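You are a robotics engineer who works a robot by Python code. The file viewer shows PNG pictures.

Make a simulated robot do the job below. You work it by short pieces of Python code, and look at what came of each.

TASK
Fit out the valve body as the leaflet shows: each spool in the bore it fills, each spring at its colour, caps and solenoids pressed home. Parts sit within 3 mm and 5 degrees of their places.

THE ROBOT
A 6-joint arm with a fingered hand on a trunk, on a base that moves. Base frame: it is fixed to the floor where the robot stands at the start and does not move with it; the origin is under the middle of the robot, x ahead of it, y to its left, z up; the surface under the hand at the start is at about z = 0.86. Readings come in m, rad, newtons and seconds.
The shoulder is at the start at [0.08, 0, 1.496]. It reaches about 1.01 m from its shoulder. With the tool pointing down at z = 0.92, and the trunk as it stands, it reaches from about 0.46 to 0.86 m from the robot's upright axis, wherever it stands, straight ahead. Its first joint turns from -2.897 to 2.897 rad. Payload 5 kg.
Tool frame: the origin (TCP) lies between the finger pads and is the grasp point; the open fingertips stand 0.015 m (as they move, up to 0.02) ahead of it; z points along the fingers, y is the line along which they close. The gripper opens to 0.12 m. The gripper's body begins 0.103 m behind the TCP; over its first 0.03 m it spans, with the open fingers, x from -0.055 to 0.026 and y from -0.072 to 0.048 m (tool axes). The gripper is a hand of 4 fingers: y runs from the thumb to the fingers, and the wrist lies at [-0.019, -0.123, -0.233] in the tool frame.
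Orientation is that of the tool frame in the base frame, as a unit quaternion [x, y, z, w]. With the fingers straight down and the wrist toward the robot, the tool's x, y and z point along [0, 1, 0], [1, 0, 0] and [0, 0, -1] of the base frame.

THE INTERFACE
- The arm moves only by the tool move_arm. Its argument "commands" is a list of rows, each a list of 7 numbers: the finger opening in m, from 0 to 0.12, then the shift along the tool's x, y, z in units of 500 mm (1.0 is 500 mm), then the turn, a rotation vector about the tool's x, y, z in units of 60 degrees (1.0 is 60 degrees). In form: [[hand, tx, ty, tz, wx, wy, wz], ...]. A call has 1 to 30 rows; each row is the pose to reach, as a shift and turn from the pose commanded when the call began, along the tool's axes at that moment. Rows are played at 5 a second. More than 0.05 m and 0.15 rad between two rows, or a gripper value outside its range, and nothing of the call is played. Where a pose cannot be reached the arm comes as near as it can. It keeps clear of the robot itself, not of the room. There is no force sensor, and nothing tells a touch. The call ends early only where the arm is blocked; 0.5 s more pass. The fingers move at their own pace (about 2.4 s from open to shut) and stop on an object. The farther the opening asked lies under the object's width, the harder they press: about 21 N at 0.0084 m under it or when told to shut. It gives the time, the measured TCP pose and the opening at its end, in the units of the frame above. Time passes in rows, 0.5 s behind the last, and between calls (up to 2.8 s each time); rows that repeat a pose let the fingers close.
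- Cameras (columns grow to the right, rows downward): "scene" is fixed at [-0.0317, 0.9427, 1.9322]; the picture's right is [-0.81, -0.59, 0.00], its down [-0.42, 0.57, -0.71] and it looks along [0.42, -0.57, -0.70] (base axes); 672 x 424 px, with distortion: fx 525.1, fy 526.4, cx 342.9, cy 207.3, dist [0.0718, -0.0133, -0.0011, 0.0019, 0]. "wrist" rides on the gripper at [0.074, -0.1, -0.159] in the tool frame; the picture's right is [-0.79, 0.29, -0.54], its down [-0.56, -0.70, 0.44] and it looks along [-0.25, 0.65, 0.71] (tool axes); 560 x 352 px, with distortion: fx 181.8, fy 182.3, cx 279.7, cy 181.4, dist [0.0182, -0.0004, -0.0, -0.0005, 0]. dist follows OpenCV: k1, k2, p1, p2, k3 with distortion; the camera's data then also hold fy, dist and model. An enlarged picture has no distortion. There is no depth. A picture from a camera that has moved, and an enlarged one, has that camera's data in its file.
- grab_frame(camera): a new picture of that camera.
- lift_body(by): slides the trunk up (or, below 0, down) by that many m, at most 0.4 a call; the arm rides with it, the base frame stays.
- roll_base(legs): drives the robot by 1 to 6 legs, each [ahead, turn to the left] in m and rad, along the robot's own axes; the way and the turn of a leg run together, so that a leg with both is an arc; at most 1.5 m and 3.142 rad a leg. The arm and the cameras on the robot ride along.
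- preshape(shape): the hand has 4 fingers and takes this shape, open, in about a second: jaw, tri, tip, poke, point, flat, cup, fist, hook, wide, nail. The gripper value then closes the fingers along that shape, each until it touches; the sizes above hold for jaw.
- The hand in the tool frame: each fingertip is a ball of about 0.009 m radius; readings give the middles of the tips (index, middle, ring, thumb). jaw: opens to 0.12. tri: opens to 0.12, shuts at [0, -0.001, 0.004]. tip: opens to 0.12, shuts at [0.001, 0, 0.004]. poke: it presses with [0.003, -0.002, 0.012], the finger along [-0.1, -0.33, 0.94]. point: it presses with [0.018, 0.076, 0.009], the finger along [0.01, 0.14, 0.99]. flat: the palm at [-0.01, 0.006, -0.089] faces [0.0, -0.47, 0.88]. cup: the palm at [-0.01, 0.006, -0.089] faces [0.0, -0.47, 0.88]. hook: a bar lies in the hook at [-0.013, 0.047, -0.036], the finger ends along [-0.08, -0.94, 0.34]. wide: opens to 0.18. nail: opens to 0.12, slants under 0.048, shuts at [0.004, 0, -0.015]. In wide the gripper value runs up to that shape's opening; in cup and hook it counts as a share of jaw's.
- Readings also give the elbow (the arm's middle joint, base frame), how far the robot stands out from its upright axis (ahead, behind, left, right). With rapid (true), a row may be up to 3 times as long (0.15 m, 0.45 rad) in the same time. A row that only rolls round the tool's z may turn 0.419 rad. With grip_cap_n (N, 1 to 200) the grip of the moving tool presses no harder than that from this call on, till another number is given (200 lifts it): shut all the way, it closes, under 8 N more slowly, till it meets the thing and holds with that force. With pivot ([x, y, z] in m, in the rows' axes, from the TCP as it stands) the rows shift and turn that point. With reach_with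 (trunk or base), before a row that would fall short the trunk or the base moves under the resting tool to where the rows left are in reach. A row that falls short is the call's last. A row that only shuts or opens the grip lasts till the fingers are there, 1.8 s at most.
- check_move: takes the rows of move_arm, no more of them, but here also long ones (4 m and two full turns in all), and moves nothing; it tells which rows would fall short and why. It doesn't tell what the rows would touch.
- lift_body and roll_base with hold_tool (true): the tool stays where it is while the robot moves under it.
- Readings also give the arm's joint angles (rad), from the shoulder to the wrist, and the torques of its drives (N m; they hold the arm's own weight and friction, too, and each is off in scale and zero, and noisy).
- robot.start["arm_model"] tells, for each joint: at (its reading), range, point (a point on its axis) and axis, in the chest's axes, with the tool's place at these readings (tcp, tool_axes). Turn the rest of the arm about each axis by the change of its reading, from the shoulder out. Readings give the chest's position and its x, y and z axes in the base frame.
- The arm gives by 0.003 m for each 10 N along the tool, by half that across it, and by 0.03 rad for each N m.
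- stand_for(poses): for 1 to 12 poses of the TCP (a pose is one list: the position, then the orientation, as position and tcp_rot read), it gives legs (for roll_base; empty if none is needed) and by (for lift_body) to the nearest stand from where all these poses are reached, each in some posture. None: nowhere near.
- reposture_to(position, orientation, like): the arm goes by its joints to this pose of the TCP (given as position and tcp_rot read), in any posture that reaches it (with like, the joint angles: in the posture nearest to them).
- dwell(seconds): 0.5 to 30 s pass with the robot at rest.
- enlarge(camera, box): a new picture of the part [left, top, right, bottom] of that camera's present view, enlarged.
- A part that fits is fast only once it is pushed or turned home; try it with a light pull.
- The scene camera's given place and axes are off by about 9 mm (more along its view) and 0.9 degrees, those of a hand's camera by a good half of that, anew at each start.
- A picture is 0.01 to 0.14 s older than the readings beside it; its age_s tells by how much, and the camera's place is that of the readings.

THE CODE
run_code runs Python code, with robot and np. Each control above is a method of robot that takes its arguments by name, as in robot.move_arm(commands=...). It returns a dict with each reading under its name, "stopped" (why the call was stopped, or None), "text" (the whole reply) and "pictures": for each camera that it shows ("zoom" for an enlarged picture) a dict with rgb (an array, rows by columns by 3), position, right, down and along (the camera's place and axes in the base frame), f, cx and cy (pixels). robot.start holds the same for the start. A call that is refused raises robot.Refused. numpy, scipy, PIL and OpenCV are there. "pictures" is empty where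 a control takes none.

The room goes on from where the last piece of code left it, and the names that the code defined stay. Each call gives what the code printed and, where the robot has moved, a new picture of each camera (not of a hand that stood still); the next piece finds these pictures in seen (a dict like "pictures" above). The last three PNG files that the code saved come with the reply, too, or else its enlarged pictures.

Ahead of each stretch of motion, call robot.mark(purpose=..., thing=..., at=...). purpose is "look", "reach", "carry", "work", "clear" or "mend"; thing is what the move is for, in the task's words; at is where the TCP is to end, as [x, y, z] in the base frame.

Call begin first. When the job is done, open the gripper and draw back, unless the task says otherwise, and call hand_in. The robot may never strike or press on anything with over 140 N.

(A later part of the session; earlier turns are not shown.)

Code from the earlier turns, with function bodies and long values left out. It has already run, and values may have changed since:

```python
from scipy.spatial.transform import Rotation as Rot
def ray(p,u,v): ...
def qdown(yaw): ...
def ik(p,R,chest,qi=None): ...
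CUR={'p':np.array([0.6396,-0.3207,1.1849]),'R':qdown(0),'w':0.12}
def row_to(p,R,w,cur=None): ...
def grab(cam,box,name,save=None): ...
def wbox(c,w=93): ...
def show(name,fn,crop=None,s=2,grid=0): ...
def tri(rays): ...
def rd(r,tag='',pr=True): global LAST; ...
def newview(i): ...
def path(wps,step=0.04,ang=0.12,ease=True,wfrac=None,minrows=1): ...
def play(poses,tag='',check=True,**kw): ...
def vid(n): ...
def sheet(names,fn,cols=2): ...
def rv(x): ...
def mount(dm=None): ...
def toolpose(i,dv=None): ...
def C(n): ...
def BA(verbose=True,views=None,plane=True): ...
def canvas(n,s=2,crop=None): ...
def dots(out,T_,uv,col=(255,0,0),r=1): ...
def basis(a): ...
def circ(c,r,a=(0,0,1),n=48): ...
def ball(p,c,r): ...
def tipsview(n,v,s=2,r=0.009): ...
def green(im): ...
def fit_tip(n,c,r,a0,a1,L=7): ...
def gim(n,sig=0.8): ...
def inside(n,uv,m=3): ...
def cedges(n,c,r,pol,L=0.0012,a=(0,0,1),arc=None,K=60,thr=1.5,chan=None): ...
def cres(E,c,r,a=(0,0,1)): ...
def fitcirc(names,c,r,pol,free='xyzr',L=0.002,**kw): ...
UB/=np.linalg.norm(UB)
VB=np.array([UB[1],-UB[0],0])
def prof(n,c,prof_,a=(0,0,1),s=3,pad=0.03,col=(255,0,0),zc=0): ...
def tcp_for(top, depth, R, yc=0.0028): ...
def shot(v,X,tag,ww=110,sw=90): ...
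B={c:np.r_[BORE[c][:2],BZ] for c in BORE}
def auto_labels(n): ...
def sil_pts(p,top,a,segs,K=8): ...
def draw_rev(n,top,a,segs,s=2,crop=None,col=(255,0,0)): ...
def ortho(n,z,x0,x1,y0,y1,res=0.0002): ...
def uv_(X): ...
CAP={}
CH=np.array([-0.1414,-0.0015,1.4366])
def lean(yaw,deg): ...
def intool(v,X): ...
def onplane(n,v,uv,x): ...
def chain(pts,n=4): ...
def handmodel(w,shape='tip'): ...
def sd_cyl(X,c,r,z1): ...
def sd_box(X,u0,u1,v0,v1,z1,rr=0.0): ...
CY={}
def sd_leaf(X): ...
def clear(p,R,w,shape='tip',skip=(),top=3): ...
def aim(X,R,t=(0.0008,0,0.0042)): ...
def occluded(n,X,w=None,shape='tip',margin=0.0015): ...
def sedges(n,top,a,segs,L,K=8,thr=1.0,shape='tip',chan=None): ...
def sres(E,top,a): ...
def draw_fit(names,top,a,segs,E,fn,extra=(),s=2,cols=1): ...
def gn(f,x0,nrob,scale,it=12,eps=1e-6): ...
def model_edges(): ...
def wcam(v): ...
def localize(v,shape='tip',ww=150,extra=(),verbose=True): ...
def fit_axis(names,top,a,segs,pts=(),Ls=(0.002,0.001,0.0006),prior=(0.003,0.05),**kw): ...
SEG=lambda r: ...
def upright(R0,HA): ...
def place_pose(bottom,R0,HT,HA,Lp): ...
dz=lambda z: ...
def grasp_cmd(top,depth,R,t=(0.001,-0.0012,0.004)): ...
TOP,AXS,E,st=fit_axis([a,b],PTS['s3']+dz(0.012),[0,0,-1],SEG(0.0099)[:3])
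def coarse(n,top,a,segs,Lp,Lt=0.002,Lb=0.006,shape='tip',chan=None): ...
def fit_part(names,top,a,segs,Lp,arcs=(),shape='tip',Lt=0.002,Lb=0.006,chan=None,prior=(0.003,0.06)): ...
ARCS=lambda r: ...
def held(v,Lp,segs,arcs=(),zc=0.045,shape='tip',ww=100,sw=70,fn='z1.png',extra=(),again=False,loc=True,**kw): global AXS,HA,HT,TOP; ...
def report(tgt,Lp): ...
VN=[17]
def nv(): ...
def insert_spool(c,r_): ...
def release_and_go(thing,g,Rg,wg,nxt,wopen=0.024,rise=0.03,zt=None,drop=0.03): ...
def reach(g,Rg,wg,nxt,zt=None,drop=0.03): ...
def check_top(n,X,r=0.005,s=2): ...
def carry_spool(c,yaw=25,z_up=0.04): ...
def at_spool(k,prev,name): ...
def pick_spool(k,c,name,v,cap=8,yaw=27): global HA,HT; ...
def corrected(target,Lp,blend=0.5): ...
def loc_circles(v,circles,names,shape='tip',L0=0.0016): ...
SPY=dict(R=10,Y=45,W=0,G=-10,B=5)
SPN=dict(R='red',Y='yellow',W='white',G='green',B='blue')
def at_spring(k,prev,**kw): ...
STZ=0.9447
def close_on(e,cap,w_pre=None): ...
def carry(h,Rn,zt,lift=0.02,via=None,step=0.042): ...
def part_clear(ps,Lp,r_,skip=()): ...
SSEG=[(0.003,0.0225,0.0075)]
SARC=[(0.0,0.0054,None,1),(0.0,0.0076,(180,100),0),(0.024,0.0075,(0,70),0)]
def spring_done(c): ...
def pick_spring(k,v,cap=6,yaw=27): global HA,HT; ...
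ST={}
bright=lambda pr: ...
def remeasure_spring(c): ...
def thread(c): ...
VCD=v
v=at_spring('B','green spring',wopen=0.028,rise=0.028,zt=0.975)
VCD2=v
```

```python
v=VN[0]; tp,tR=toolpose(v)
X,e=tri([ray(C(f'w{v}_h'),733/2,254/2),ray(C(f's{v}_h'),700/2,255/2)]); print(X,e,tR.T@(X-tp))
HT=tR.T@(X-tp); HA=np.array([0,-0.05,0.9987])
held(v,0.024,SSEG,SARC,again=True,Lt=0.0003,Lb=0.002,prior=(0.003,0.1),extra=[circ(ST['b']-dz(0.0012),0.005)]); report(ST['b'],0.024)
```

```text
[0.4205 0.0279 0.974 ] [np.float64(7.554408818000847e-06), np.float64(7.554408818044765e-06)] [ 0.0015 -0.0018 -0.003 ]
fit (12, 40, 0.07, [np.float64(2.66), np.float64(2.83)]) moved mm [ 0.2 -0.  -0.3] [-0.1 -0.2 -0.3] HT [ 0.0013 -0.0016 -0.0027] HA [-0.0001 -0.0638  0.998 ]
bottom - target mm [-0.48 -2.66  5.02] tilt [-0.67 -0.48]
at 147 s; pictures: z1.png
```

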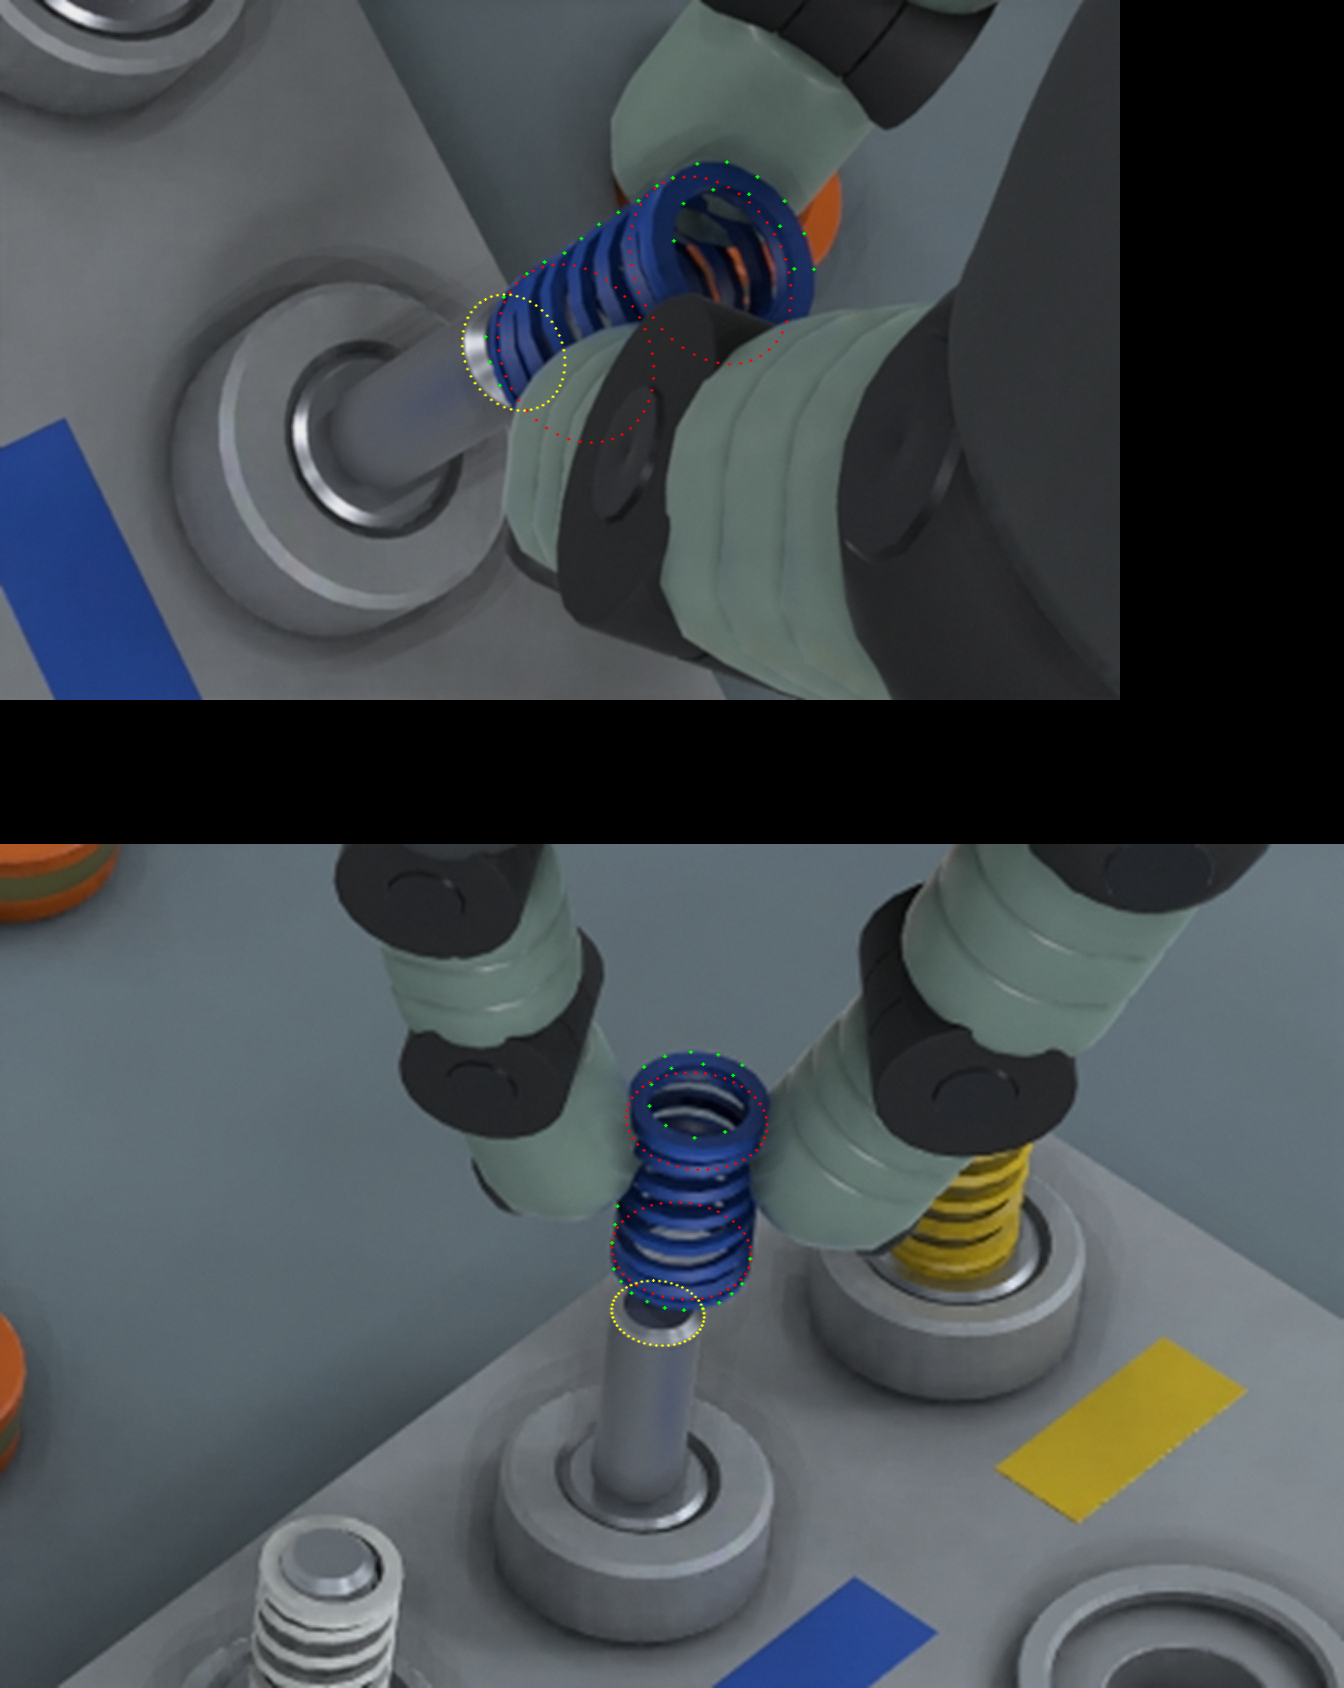

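```python
OFF=np.array([0.001,-0.0006,-0.0003])
print(thread('b'))
blue=lambda pr:(pr[...,2]-0.5*(pr[...,0]+pr[...,1]))
for k,X in CAP.items(): shot(VN[0],X-dz(0.02),'cap'+k,0,50)
CH_=[-0.5,-0.5,1]
capims={k:[f's{VN[0]}_cap{k}'] for k in CAP}
capims['D']+=[f'w{VCD}_capD',f'w{VCD2}_capD']; capims['C']+=['w7_capC','w4_capC','w2_capC']; capims['E']+=['w3_caps','w4_caps']; capims['B']+=['w3_caps','w4_caps']; capims['A']+=['w2_caps']
for k in 'DC':
    x,e,E=fitcirc(capims[k],CAP[k]-dz(0.001),0.0178,-1,L=0.0015,arc=(180,80),chan=CH_); print(k,'top',x,e,len(E))
    x,e,E=fitcirc(capims[k],np.r_[CAP[k][:2],0.8612],0.0175,-1,L=0.0015,arc=(0,80),chan=CH_); print(k,'bot',x,e,len(E))
show(f'w{VCD2}_capD','z2.png')
```

```text
align t 148.0 rows 2 cmd [0.422  0.0313 0.9677] read-cmd mm [ 0.4 -0.8 -1.3] rot deg [ 0.   -0.02  0.01] w 0.0079 stop None
loc 45 n 376 med px 0.19 dv [ 0.4 -0.1  0.7 -0.2  0.  -0.2] tool-cmd mm [ 0.7 -1.1 -0.5] deg [-0.03 -0.09  0.02]
fit (12, 40, 0.08, [np.float64(2.68), np.float64(2.83)]) moved mm [ 0. -0. -0.] [ 0.1 -0.1 -0. ] HT [ 0.0013 -0.0015 -0.0027] HA [-0.0055 -0.0633  0.998 ]
bottom - target mm [-0.2   0.25  1.14] tilt [ 0.22 -0.19]
on t 149.1 rows 4 cmd [0.4222 0.0309 0.9573] read-cmd mm [ 1.9 -1.5 -0.5] rot deg [0.21 0.19 0.03] w 0.0079 stop None
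loc 46 n 373 med px 0.18 dv [ 0.4  0.8  0.5  0.3 -0.1 -0.5] tool-cmd mm [ 1.5 -0.5  0.1] deg [0.2  0.14 0.01]
fit (12, 38, 0.07, [np.float64(2.68), np.float64(2.83)]) moved mm [-0.2  0.2  0.1] [-0.1 -0.   0.1] HT [ 0.0015 -0.0017 -0.0029] HA [-0.0147 -0.0639  0.9978]
bottom - target mm [ 0.43  0.49 -8.47] tilt [-0.01 -0.25]
down t 150.1 rows 3 cmd [0.4218 0.0303 0.9404] read-cmd mm [ 0.9 -0.1 -1. ] rot deg [-0.04  0.2   0.03] w 0.0079 stop None
True
D top [0.445  0.5862 0.9002 0.0179] 0.07170610355133021 180
D bot [0.4454 0.5862 0.8599 0.0179] 0.10508079775527028 180
C top [0.6238 0.152  0.9017 0.0173] 0.14381735702117746 208
C bot [0.6239 0.152  0.8617 0.0179] 0.10938425656977467 212
at 150 s; pictures: scene, wrist, z1.png, z2.png
```

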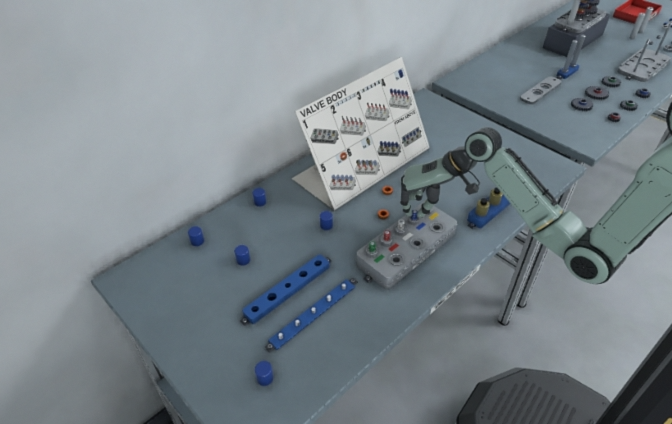

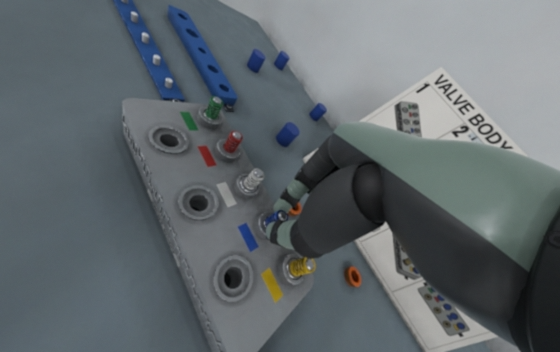

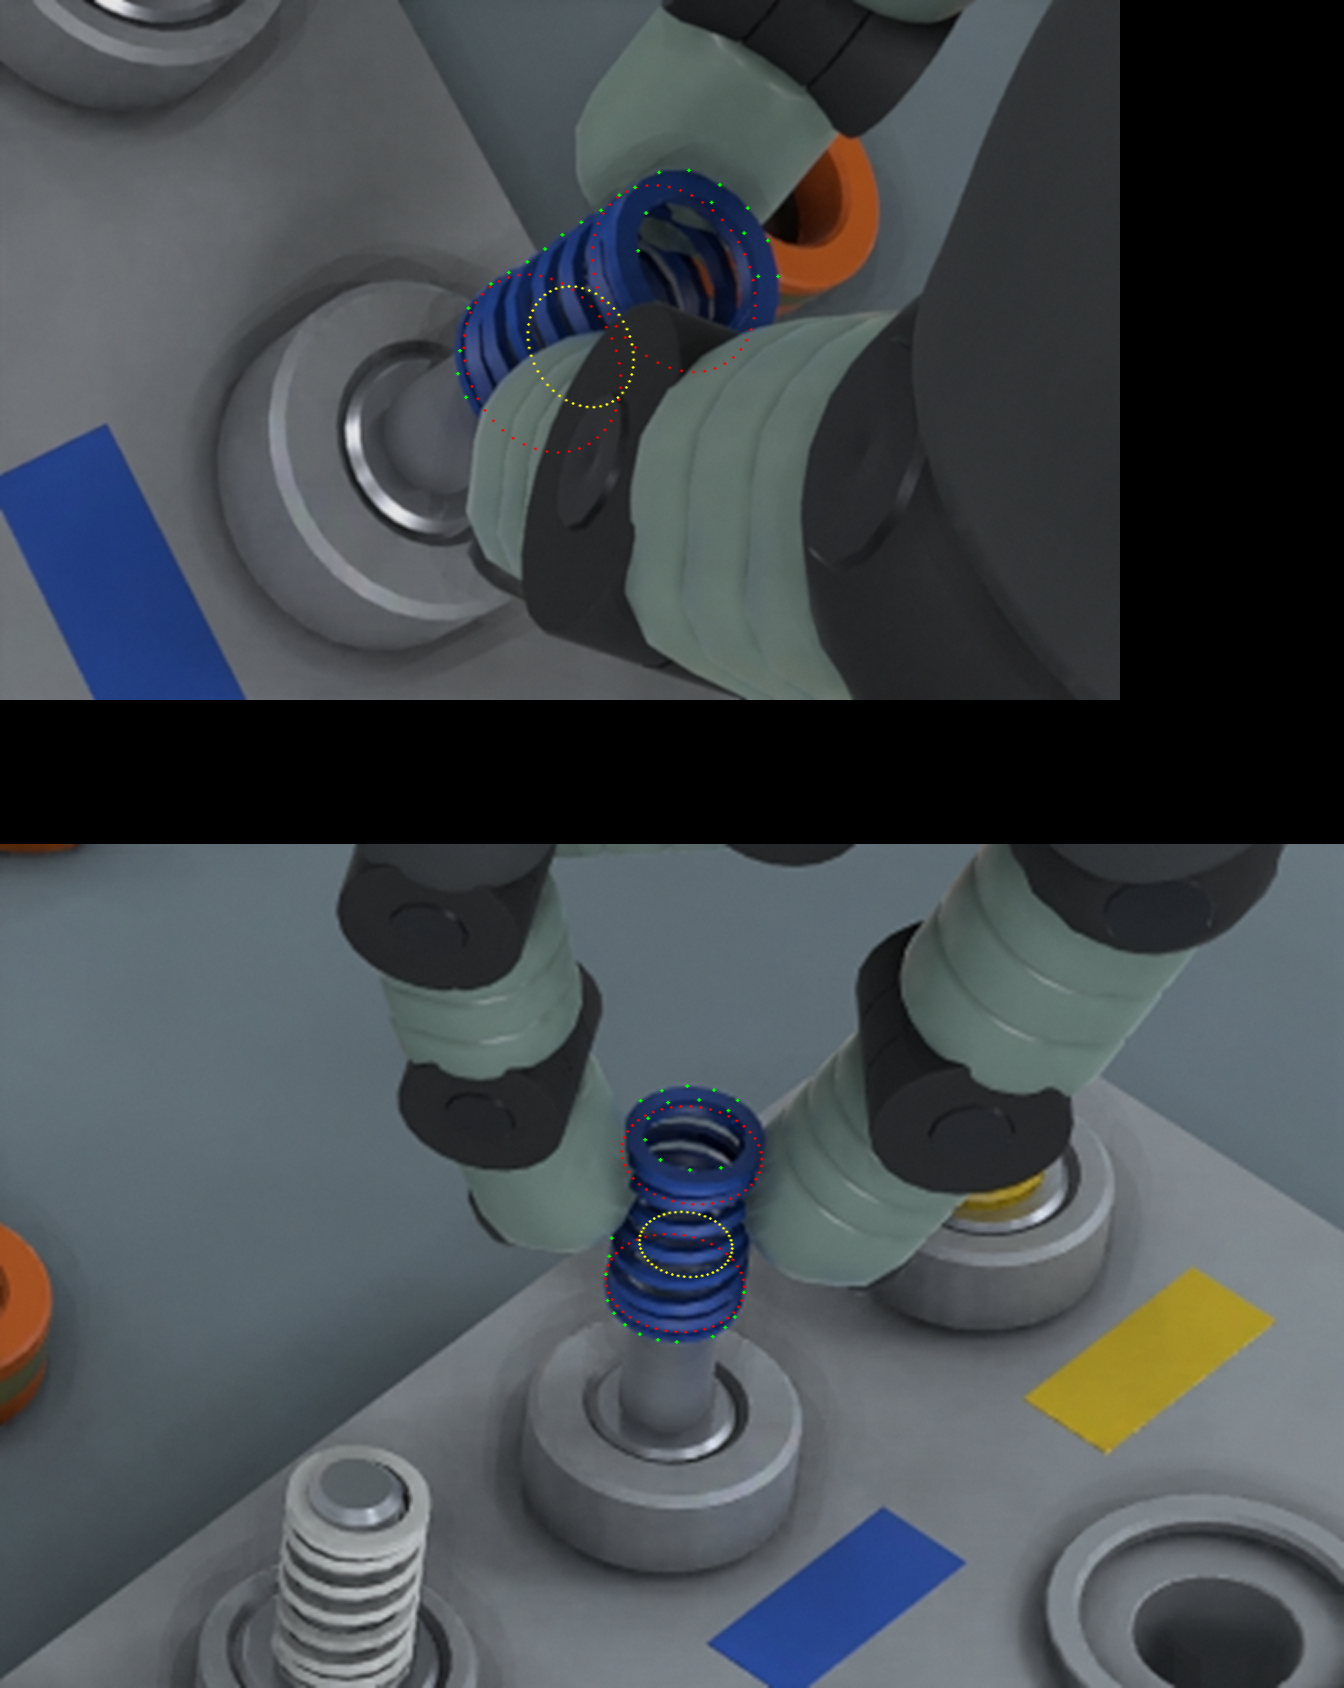

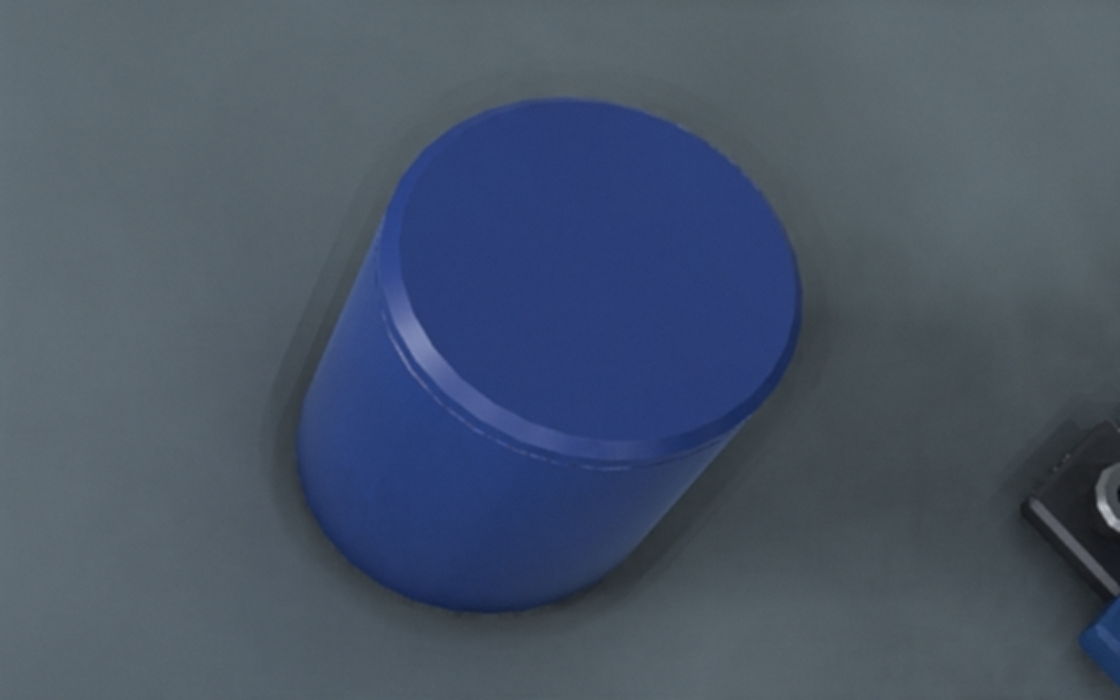

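```python
spring_done('b')
for k in CAP:
    n=capims[k][0]; c0=np.r_[CAP[k][:2],0.9025]
    t,aa,E,st=fit_axis([n],c0,[0,0,-1.],[(0.004,0.038,0.0179)],Ls=(0.002,0.001),prior=(0.003,0.001),chan=blue) if False else (c0,None,None,None)
    x,e,E=fitcirc([n],np.r_[CAP[k][:2],0.8612],0.0179,-1,free='xy',L=0.003,arc=(0,85),chan=CH_); print(k,CAP[k],x,round(e,2)); CAP[k]=np.r_[x[:2],0.9025]; CY['cap'+k]=(CAP[k],0.018,0.9025)
def ok2(p,R,dbx,ddz):
    r=robot.check_move(commands=[row_to([0.5,0.1,1.05],qdown(15),0),row_to(np.array(p)-[dbx,0,ddz],R,0)])
    return 'every row is in reach' in r['text']
def okm(p,R,dbx,ddz):
    q,e=ik(np.array(p),R,CH+[dbx,0,ddz],[-0.3,0.4,0,1.5,0,-1.4,0]); return e<5e-4 and q[3]>0.3,q
for dbx in (0.10,0.13,0.16):
    for ddz in (0.06,0,-0.08,-0.16):
        s=''
        for k,yaw in(('E',30),('A',15),('B',28)):
            s+=f" {k}:{int(okm(CAP[k]-dz(0.006),qdown(yaw),dbx,ddz)[0])}"
        for c in 'grw':
            s+=f" {c}:"+''.join(str(int(ok2(np.r_[B[c][:2],z],qdown(18),dbx,ddz))) for z in(0.94,1.0))
        print(round(-0.14+dbx,2),ddz,s)
print('D',[ (y,ok2(CAP['D']-dz(0.006),qdown(y),0,0)) for y in(20,35,50)],'E',ok2(CAP['E']-dz(0.006),qdown(28),0,0))
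```

```text
A [0.8345 0.1974 0.902 ] [0.8356 0.1972 0.8612 0.0179] 0.04
B [0.8627 0.41   0.9012] [0.863  0.4104 0.8612 0.0179] 0.04
E [0.7183 0.3818 0.9006] [0.718  0.3821 0.8612 0.0179] 0.03
C [0.6232 0.1522 0.9015] [0.6237 0.1525 0.8612 0.0179] 0.04
D [0.4447 0.5867 0.9017] [0.4447 0.5865 0.8612 0.0179] 0.03
-0.04 0.06  E:0 A:0 B:0 g:11 r:11 w:11
-0.04 0  E:1 A:0 B:0 g:11 r:11 w:11
-0.04 -0.08  E:1 A:1 B:0 g:11 r:11 w:11
-0.04 -0.16  E:1 A:1 B:0 g:10 r:00 w:00
-0.01 0.06  E:1 A:0 B:0 g:11 r:11 w:11
-0.01 0  E:1 A:1 B:0 g:11 r:11 w:11
-0.01 -0.08  E:1 A:1 B:0 g:11 r:11 w:10
-0.01 -0.16  E:1 A:1 B:0 g:00 r:00 w:00
0.02 0.06  E:1 A:1 B:0 g:11 r:01 w:00
0.02 0  E:1 A:1 B:0 g:11 r:11 w:01
0.02 -0.08  E:1 A:1 B:0 g:11 r:10 w:00
0.02 -0.16  E:1 A:1 B:0 g:00 r:00 w:00
D [(20, True), (35, True), (50, True)] E False
at 150 s; pictures: scene, wrist
```

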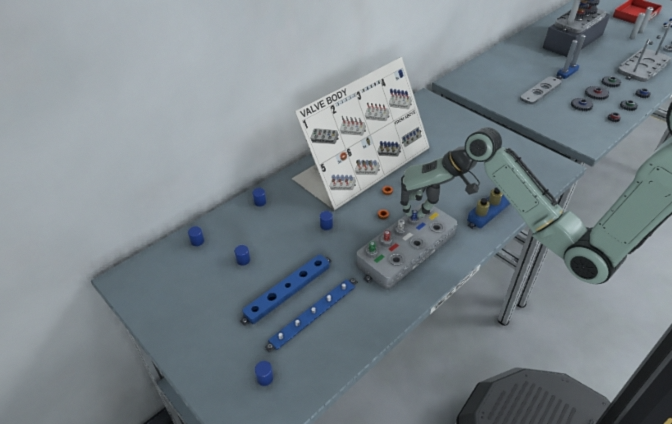

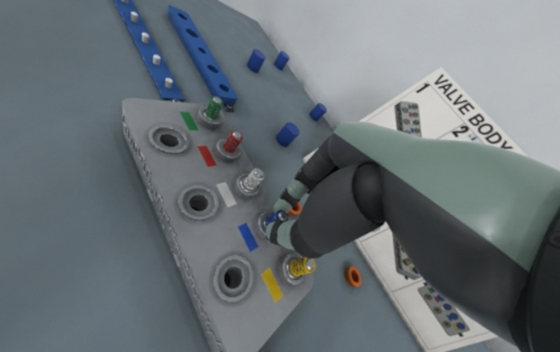

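```python
def reach(g,Rg,wg,nxt,zt=None,drop=0.03,shape='tip',mark=True):
    if mark: robot.mark(purpose='reach',thing=nxt,at=np.array(g).tolist())
    p0=CUR['p'].copy(); zt=zt or max(p0[2]+0.008,g[2]+drop+0.015); d=g-p0; d[2]=0; d/=np.linalg.norm(d)
    a=p0+d*0.025; a[2]=zt; b=g-d*0.025; b[2]=max(g[2]+drop+0.015,zt-0.03)
    ps=path([(a,CUR['R'],wg,0.04),(b,Rg,wg,0.045),(g+dz(drop),Rg,wg,0.025),(g,Rg,wg,0.014)])
    cl=sorted([clear(p+OFF,R,w,shape,top=1)[0] for p,R,w in ps]); print(cl[:3]); assert cl[0][0]>-0.5
    return play(ps,'at '+nxt)
TC=np.array([0.0,0.001,0.004]); HAC=np.array([0,-0.03,0.9995])
for yaw in(0,10,20,30):
    R=upright(qdown(yaw),HAC); print(yaw,clear(aim(CAP['C']-dz(0.012),R,TC),R,0.054,'tri',skip=('capC',)))
p0=CUR['p'].copy(); R0=CUR['R']
robot.mark(purpose='clear',thing='blue spring',at=(p0+[0.02,0.01,0.045]).tolist())
play([(p0,R0,0.028),(p0+dz(0.009),R0,0.028),(p0+[0.003,0.002,0.028],R0,0.028),(p0+[0.02,0.01,0.045],R0,0.028)],'release')
v=nv(); newview(v); localize(v)
outs=[]
for c in 'grwby':
    a,b=shot(v,B[c]+dz(0.012),'sp'+c,0,40); x,e,E=fitcirc([b],np.r_[B[c][:2],0.9427],0.0076,0,free='z',L=0.002,arc=(180,80)); print(c,x,e)
    outs.append(prof(b,np.r_[B[c][:2],0.9427],[(0,0.0076),(-0.024,0.0076)],s=1,pad=0.022,zc=-0.014,col=(255,0,255)))
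sheet(outs,'z1.png',3)
```

```text
0 [(18.9, 'thumb', 'table'), (21.5, 'index', 'table'), (21.5, 'middle', 'table')]
10 [(18.9, 'thumb', 'table'), (21.5, 'index', 'table'), (21.5, 'middle', 'table')]
20 [(18.9, 'thumb', 'table'), (21.5, 'index', 'table'), (21.5, 'middle', 'table')]
30 [(18.9, 'thumb', 'table'), (21.5, 'index', 'table'), (21.5, 'middle', 'table')]
release t 152.5 rows 4 cmd [0.4418 0.0403 0.9854] read-cmd mm [ 1.3 -0.6 -0.8] rot deg [-0.1   0.1   0.03] w 0.0295 stop None
loc 47 n 363 med px 0.2 dv [ 0.6 -0.6  0.4 -0.2  0.1 -0.2] tool-cmd mm [ 1.8 -1.1 -0.3] deg [-0.1   0.09  0.03]
g [0.4446 0.1902 0.9428 0.0076] 0.3868703417325946
r [0.4367 0.1369 0.9429 0.0076] 0.2102440297274055
w [0.4287 0.0837 0.9409 0.0076] 0.1725890985038378
b [0.4207 0.0304 0.9409 0.0076] 0.27643093148817977
y [ 0.4128 -0.0229  0.941   0.0076] 0.31117666081440043
at 152 s; pictures: scene, wrist, z1.png
```

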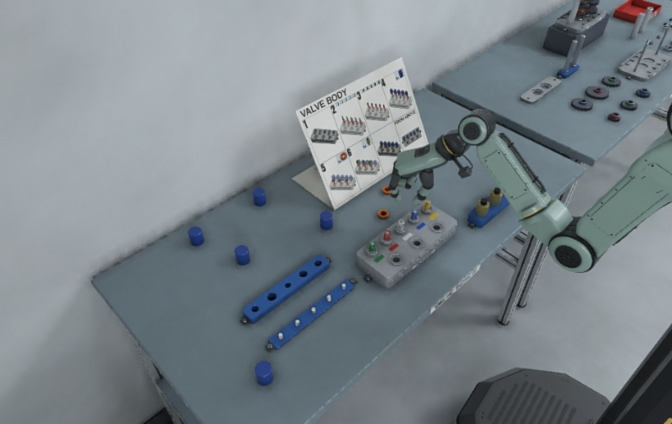

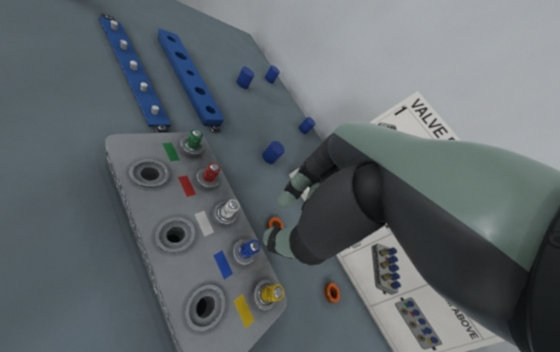

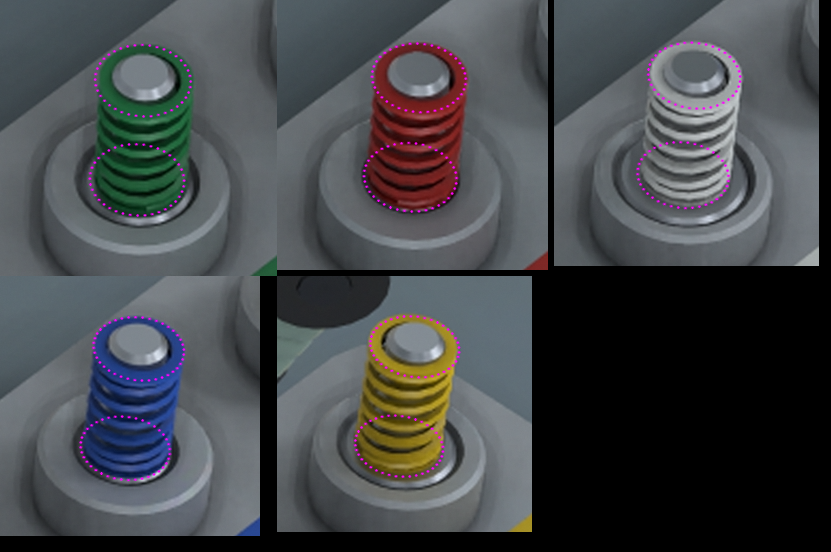

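```python
CAPL=0.0418
def at_cap(k,yaw,zt=None,wg=0.054,mark=True):
    R=upright(qdown(yaw),HAC); g=aim(CAP[k]-dz(0.012),R,TC)-OFF
    r=reach(g,R,wg,'cap',zt=zt,drop=0.03,shape='tri',mark=mark)
    return look_cap(k)
def look_cap(k):
    v=nv(); newview(v); a,b=shot(v,CAP[k]-dz(0.018),'g',120,70)
    t,aa,E,st=fit_part([a],CAP[k],[0,0,-1.],[(0.004,0.038,0.0179)],CAPL,[(0.0013,0.0179,(180,90),0),(CAPL-0.0003,0.0179,(0,80),0)],shape='tri',Lt=0.003,Lb=0.003,chan=blue,prior=(0.0015,0.002))
    print(LAST['fingertips'],'cap in tool by readings',intool(v,CAP[k]-dz(0.012)),'by picture',intool(v,t-dz(0.012)),st)
    draw_fit([a,b],t,aa,[(0.0013,CAPL,0.0179)],E,'z1.png',s=1,cols=2); return v,t
R=upright(qdown(20),HAC); robot.mark(purpose='reach',thing='cap',at=aim(CAP['C']-dz(0.012),R,TC).tolist())
r=rd(robot.preshape(shape='tri'),'tri'); CUR['w']=r['width']
OFF=np.array([0.001,-0.0007,-0.0005])
v,t=at_cap('C',20,zt=0.985,mark=False)
```

```text
tri t 153.4 p [0.4433, 0.0397, 0.9842] q [0.523, 0.852, 0.029, 0.014] w 0.1171 stop None base [-0.1416, 0.0025, 0.002] chest [-0.1419, 0.0009, 1.4369]
[(9.7, 'middle', 'capC'), (9.7, 'middle', 'capC'), (11.5, 'thumb', 'capC')]
at cap t 155.7 rows 9 cmd [0.6217 0.1528 0.895 ] read-cmd mm [ 2.1 -0.2  1. ] rot deg [ 0.2  -0.05 -0.21] w 0.0533 stop None
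[[0.011, 0.0362, 0.0051], [-0.0114, 0.0358, 0.0047], [-0.0322, -0.0088, -0.0657], [0.001, -0.0368, 0.0041]] cap in tool by readings [-0.      0.0006  0.0057] by picture [-0.0006  0.0014  0.0063] (14, 13, 0.06, [np.float64(2.79)])
at 156 s; pictures: scene, wrist, z1.png
```

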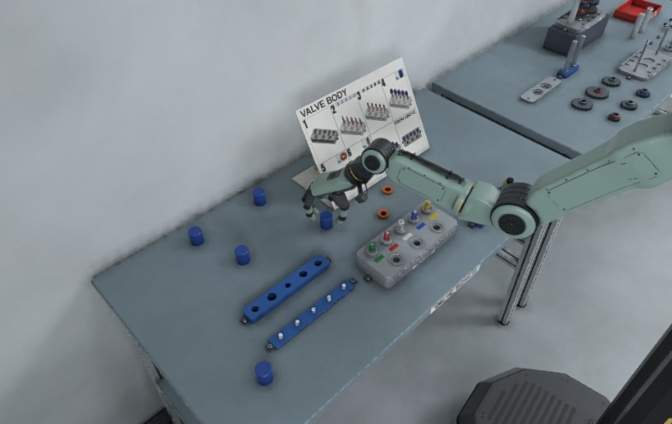

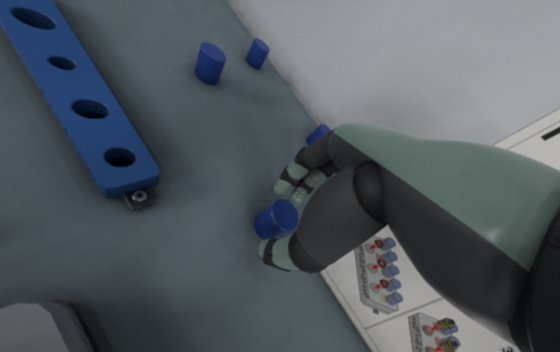

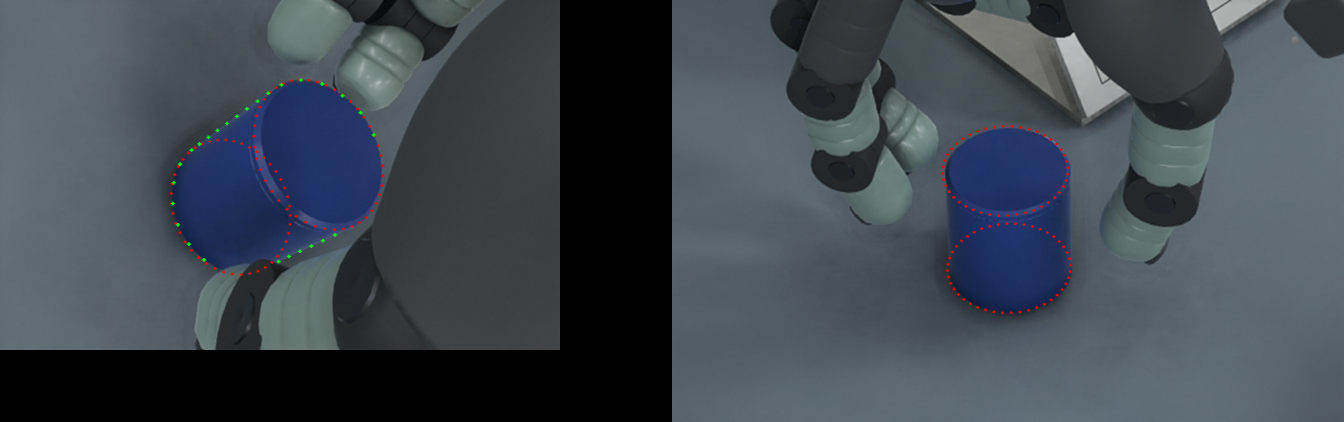

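```python
CSEG=[(0.004,0.039,0.0179)]; CARC=[(0.0013,0.0179,(180,90),0),(CAPL-0.0003,0.0179,(0,85),0)]
def meas_cap(c,Lt=0.003,Lb=0.004,again=False):
    held(VN[0] if again else nv(),CAPL,CSEG,CARC,zc=0.028,shape='tri',ww=110,sw=65,Lt=Lt,Lb=Lb,chan=blue,prior=(0.003,0.1),extra=[circ(B[c]-dz(0.001),0.015),circ(B[c]-dz(0.0118),0.015)],again=again); report(B[c],CAPL)
    return TOP+AXS*CAPL-B[c]
def grip_cap(k,v,t):
    global HT,HA
    e=intool(v,t-dz(0.012))-TC; e[2]=np.clip(e[2],-0.002,0.002); ztop=intool(v,t)[2]-e[2]
    r=close_on(e,15); assert r['width']>0.025
    HA=HAC.copy(); HT=np.array([0,0.0012,ztop]); CY.pop('cap'+k)
def cap_to(c,yaw=18,go_=True):
    h,Rn=place_pose(B[c]+dz(0.004),qdown(yaw),HT,HA,CAPL); h=h-OFF
    robot.mark(purpose='carry',thing=f'cap onto the bore at the {SPN[c.upper()]} mark',at=(h-dz(0.016)).tolist())
    p0=CUR['p'].copy(); zt=h[2]+0.036; via=h+0.05*VB+0.012*UB; via[2]=zt+0.002
    d=via-p0; d[2]=0; L=np.linalg.norm(d); d/=L
    w=[]
    if p0[2]<0.92: w=[(p0+dz(0.015),CUR['R'],0,0.012),(p0+d*0.02+dz(0.055),CUR['R'],0,0.03)]
    p3=p0+d*min(0.08,0.5*L); p3[2]=zt; Rm=CUR['R']@rv(0.4*Rot.from_matrix(CUR['R'].T@Rn).as_rotvec())
    w+=[(p3,Rm,0,0.042),(via,Rn,0,0.042),(np.r_[(h+0.003*VB)[:2],zt-0.003],Rn,0,0.028),(h+dz(0.022),Rn,0,0.014),(h,Rn,0,0.011)]
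    ps=path(w); pc=part_clear(ps,CAPL,0.018,skip=('stem'+c,'spring'+c,'boss'+c)); hc=sorted([clear(p+OFF,R,0.03,'tri',top=1)[0] for p,R,w in ps])[:2]; print(pc,hc)
    bot=np.array([p+OFF+R@(HT+HA*CAPL) for p,R,w in ps]); low=bot[:,2]<STZ+0.004; dd=np.linalg.norm(bot[:,:2]-B[c][:2],axis=1); assert all((dd[low]<0.004)|(dd[low]>0.035)),(dd,bot[:,2])
    assert pc[0][0]>4
    r=play(ps,'hover '+c); print(r['fingertips']); return meas_cap(c)
grip_cap('C',v,t); cap_to('y')
```

```text
close t 157.4 rows 2 cmd [0.6223 0.1524 0.893 ] read-cmd mm [ 1.4 -0.7  1.4] rot deg [ 0.2  -0.05 -0.21] w 0.0289 stop None
[[0.0106, 0.0229, 0.0047], [-0.0109, 0.0236, 0.0042], [-0.0327, -0.0075, -0.0687], [-0.0002, -0.0237, 0.0024]]
[(21.4, 'bossb'), (28.3, 'springb'), (30.9, 'stemb'), (72.3, 'springw')] [(10.5, 'thumb', 'springy'), (13.5, 'thumb', 'springy')]
hover y t 160.7 rows 14 cmd [ 0.4109 -0.0225  0.9571] read-cmd mm [ 0.7 -0.1 -0.9] rot deg [-0.07 -0.26  0.39] w 0.0282 stop None
[[0.0112, 0.0225, 0.0051], [-0.011, 0.0231, 0.0036], [-0.0331, -0.0048, -0.078], [-0.0002, -0.0237, 0.0024]]
loc 49 n 410 med px 0.19 dv [ 0.3 -0.   0.7  0.5  0.1 -1.4] tool-cmd mm [ 0.7 -0.7 -0.2] deg [-0.05 -0.24  0.29]
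fit (12, 28, 0.07, [np.float64(2.82), np.float64(2.6)]) moved mm [-0.2  0.4  0.5] [-0.  -0.9  0.5] HT [ 0.0004  0.0012 -0.0082] HA [-0.0293 -0.0366  0.9989]
bottom - target mm [-0.22 -0.91  4.84] tilt [ 0.41 -1.77]
at 161 s; pictures: scene, wrist, z1.png
```

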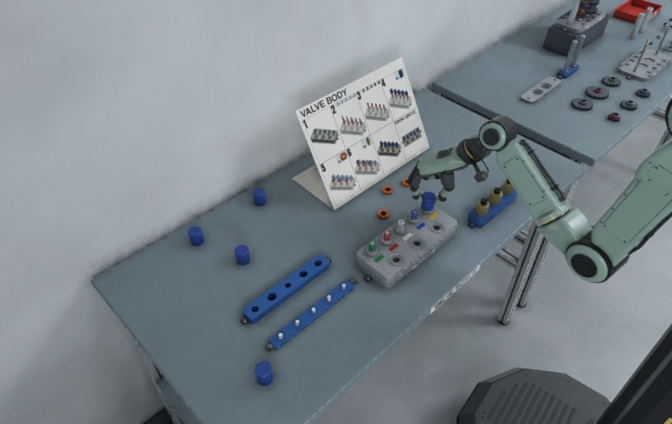

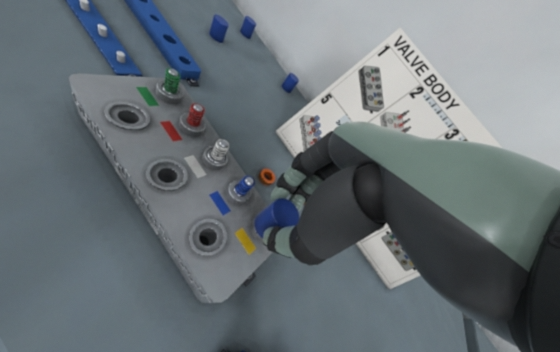

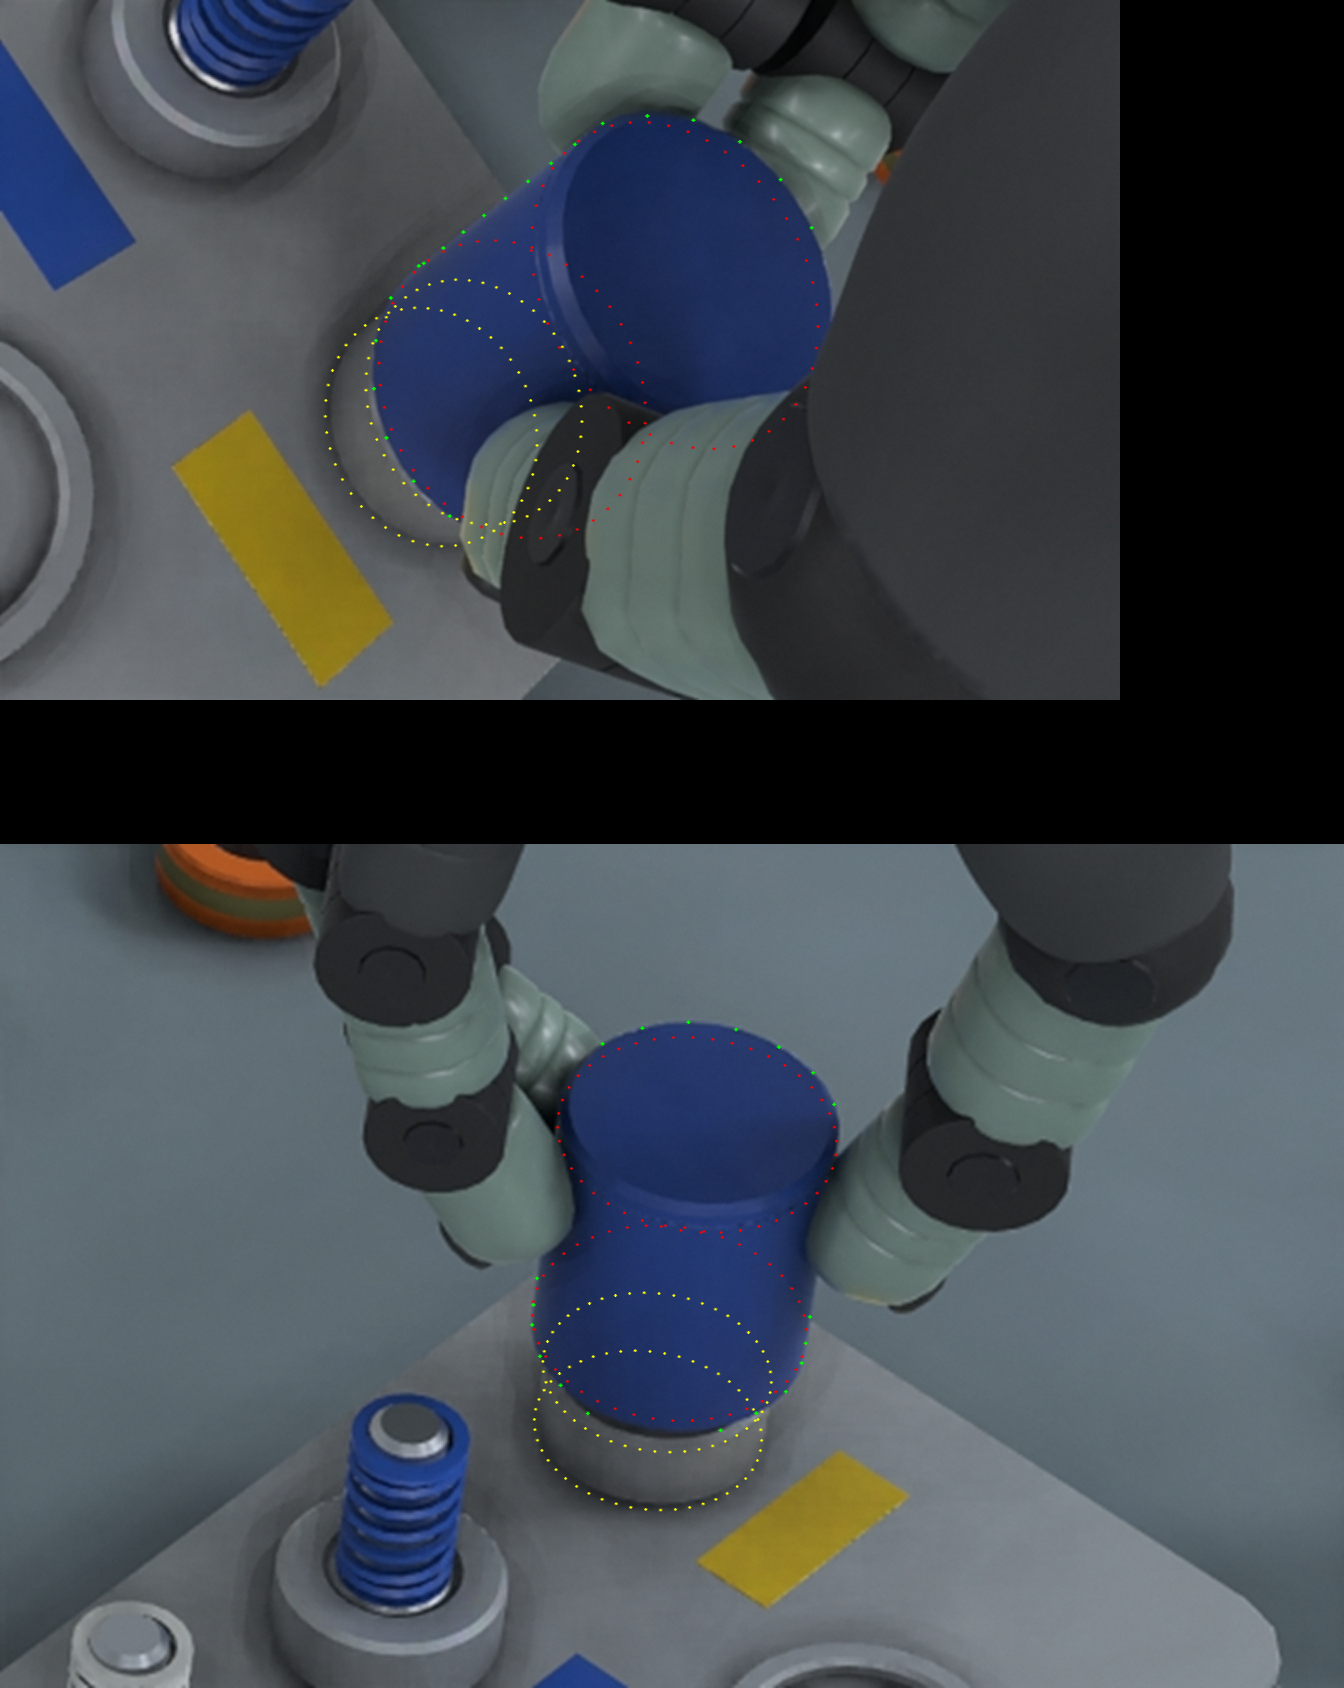

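```python
_ced=cedges
def cedges(n,c,r,pol,L=0.0012,a=(0,0,1),arc=None,K=60,thr=1.5,chan=None):
    if isinstance(pol,tuple): return _ced(n,c,r,pol[0],L,a,arc,K,thr*0.5,pol[1])
    return _ced(n,c,r,pol,L,a,arc,K,thr,chan)
BL=(-1,[-0.5,-0.5,1]); CARC=[(0.0013,0.0179,(180,90),BL),(CAPL-0.0003,0.0179,(0,85),BL)]
meas_cap('y',0.001,0.001,again=True)
OFF=np.array([0.001,-0.0006,-0.0003])
p1,Rn=corrected(B['y']+dz(0.002),CAPL)
r=play([(p1+dz(z),Rn,0) for z in(0.0005,-0.001,-0.004,-0.007,-0.010)],'onto'); print(r['joint torques'],r['fingertips'])
e=meas_cap('y',0.0015,0.0015)
```

```text
fit (12, 27, 0.05, [np.float64(2.82), np.float64(2.54)]) moved mm [-1.3  0.2  0.8] [0.2 0.  0.8] HT [ 0.001 -0.    -0.009] HA [-0.044  -0.0036  0.999 ]
bottom - target mm [-0.06 -0.89  5.69] tilt [ 2.47 -1.97]
onto t 162.0 rows 5 cmd [ 0.4122 -0.0228  0.9436] read-cmd mm [ 2.2  0.7 -0.5] rot deg [ 0.12  0.24 -0.04] w 0.0282 stop None
[-1.41, 13.52, 0.38, 9.49, 0.93, 0.99, 0.08] [[0.0115, 0.0233, 0.0052], [-0.011, 0.0231, 0.0036], [-0.0331, -0.0048, -0.078], [-0.0003, -0.0244, 0.0039]]
loc 50 n 386 med px 0.17 dv [-0.5 -0.3  0.1 -0.1  0.2 -0.2] tool-cmd mm [ 0.9  0.  -0.1] deg [ 0.12  0.21 -0.09]
fit (13, 27, 0.05, [np.float64(2.81), np.float64(2.39)]) moved mm [-0.3  0.2  0.1] [ 0.2 -0.7  0.1] HT [ 0.0013 -0.0002 -0.0091] HA [-0.0693  0.0014  0.9976]
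bottom - target mm [ 0.05  0.02 -7.69] tilt [ 0.26 -1.13]
at 162 s; pictures: scene, wrist, z1.png
```

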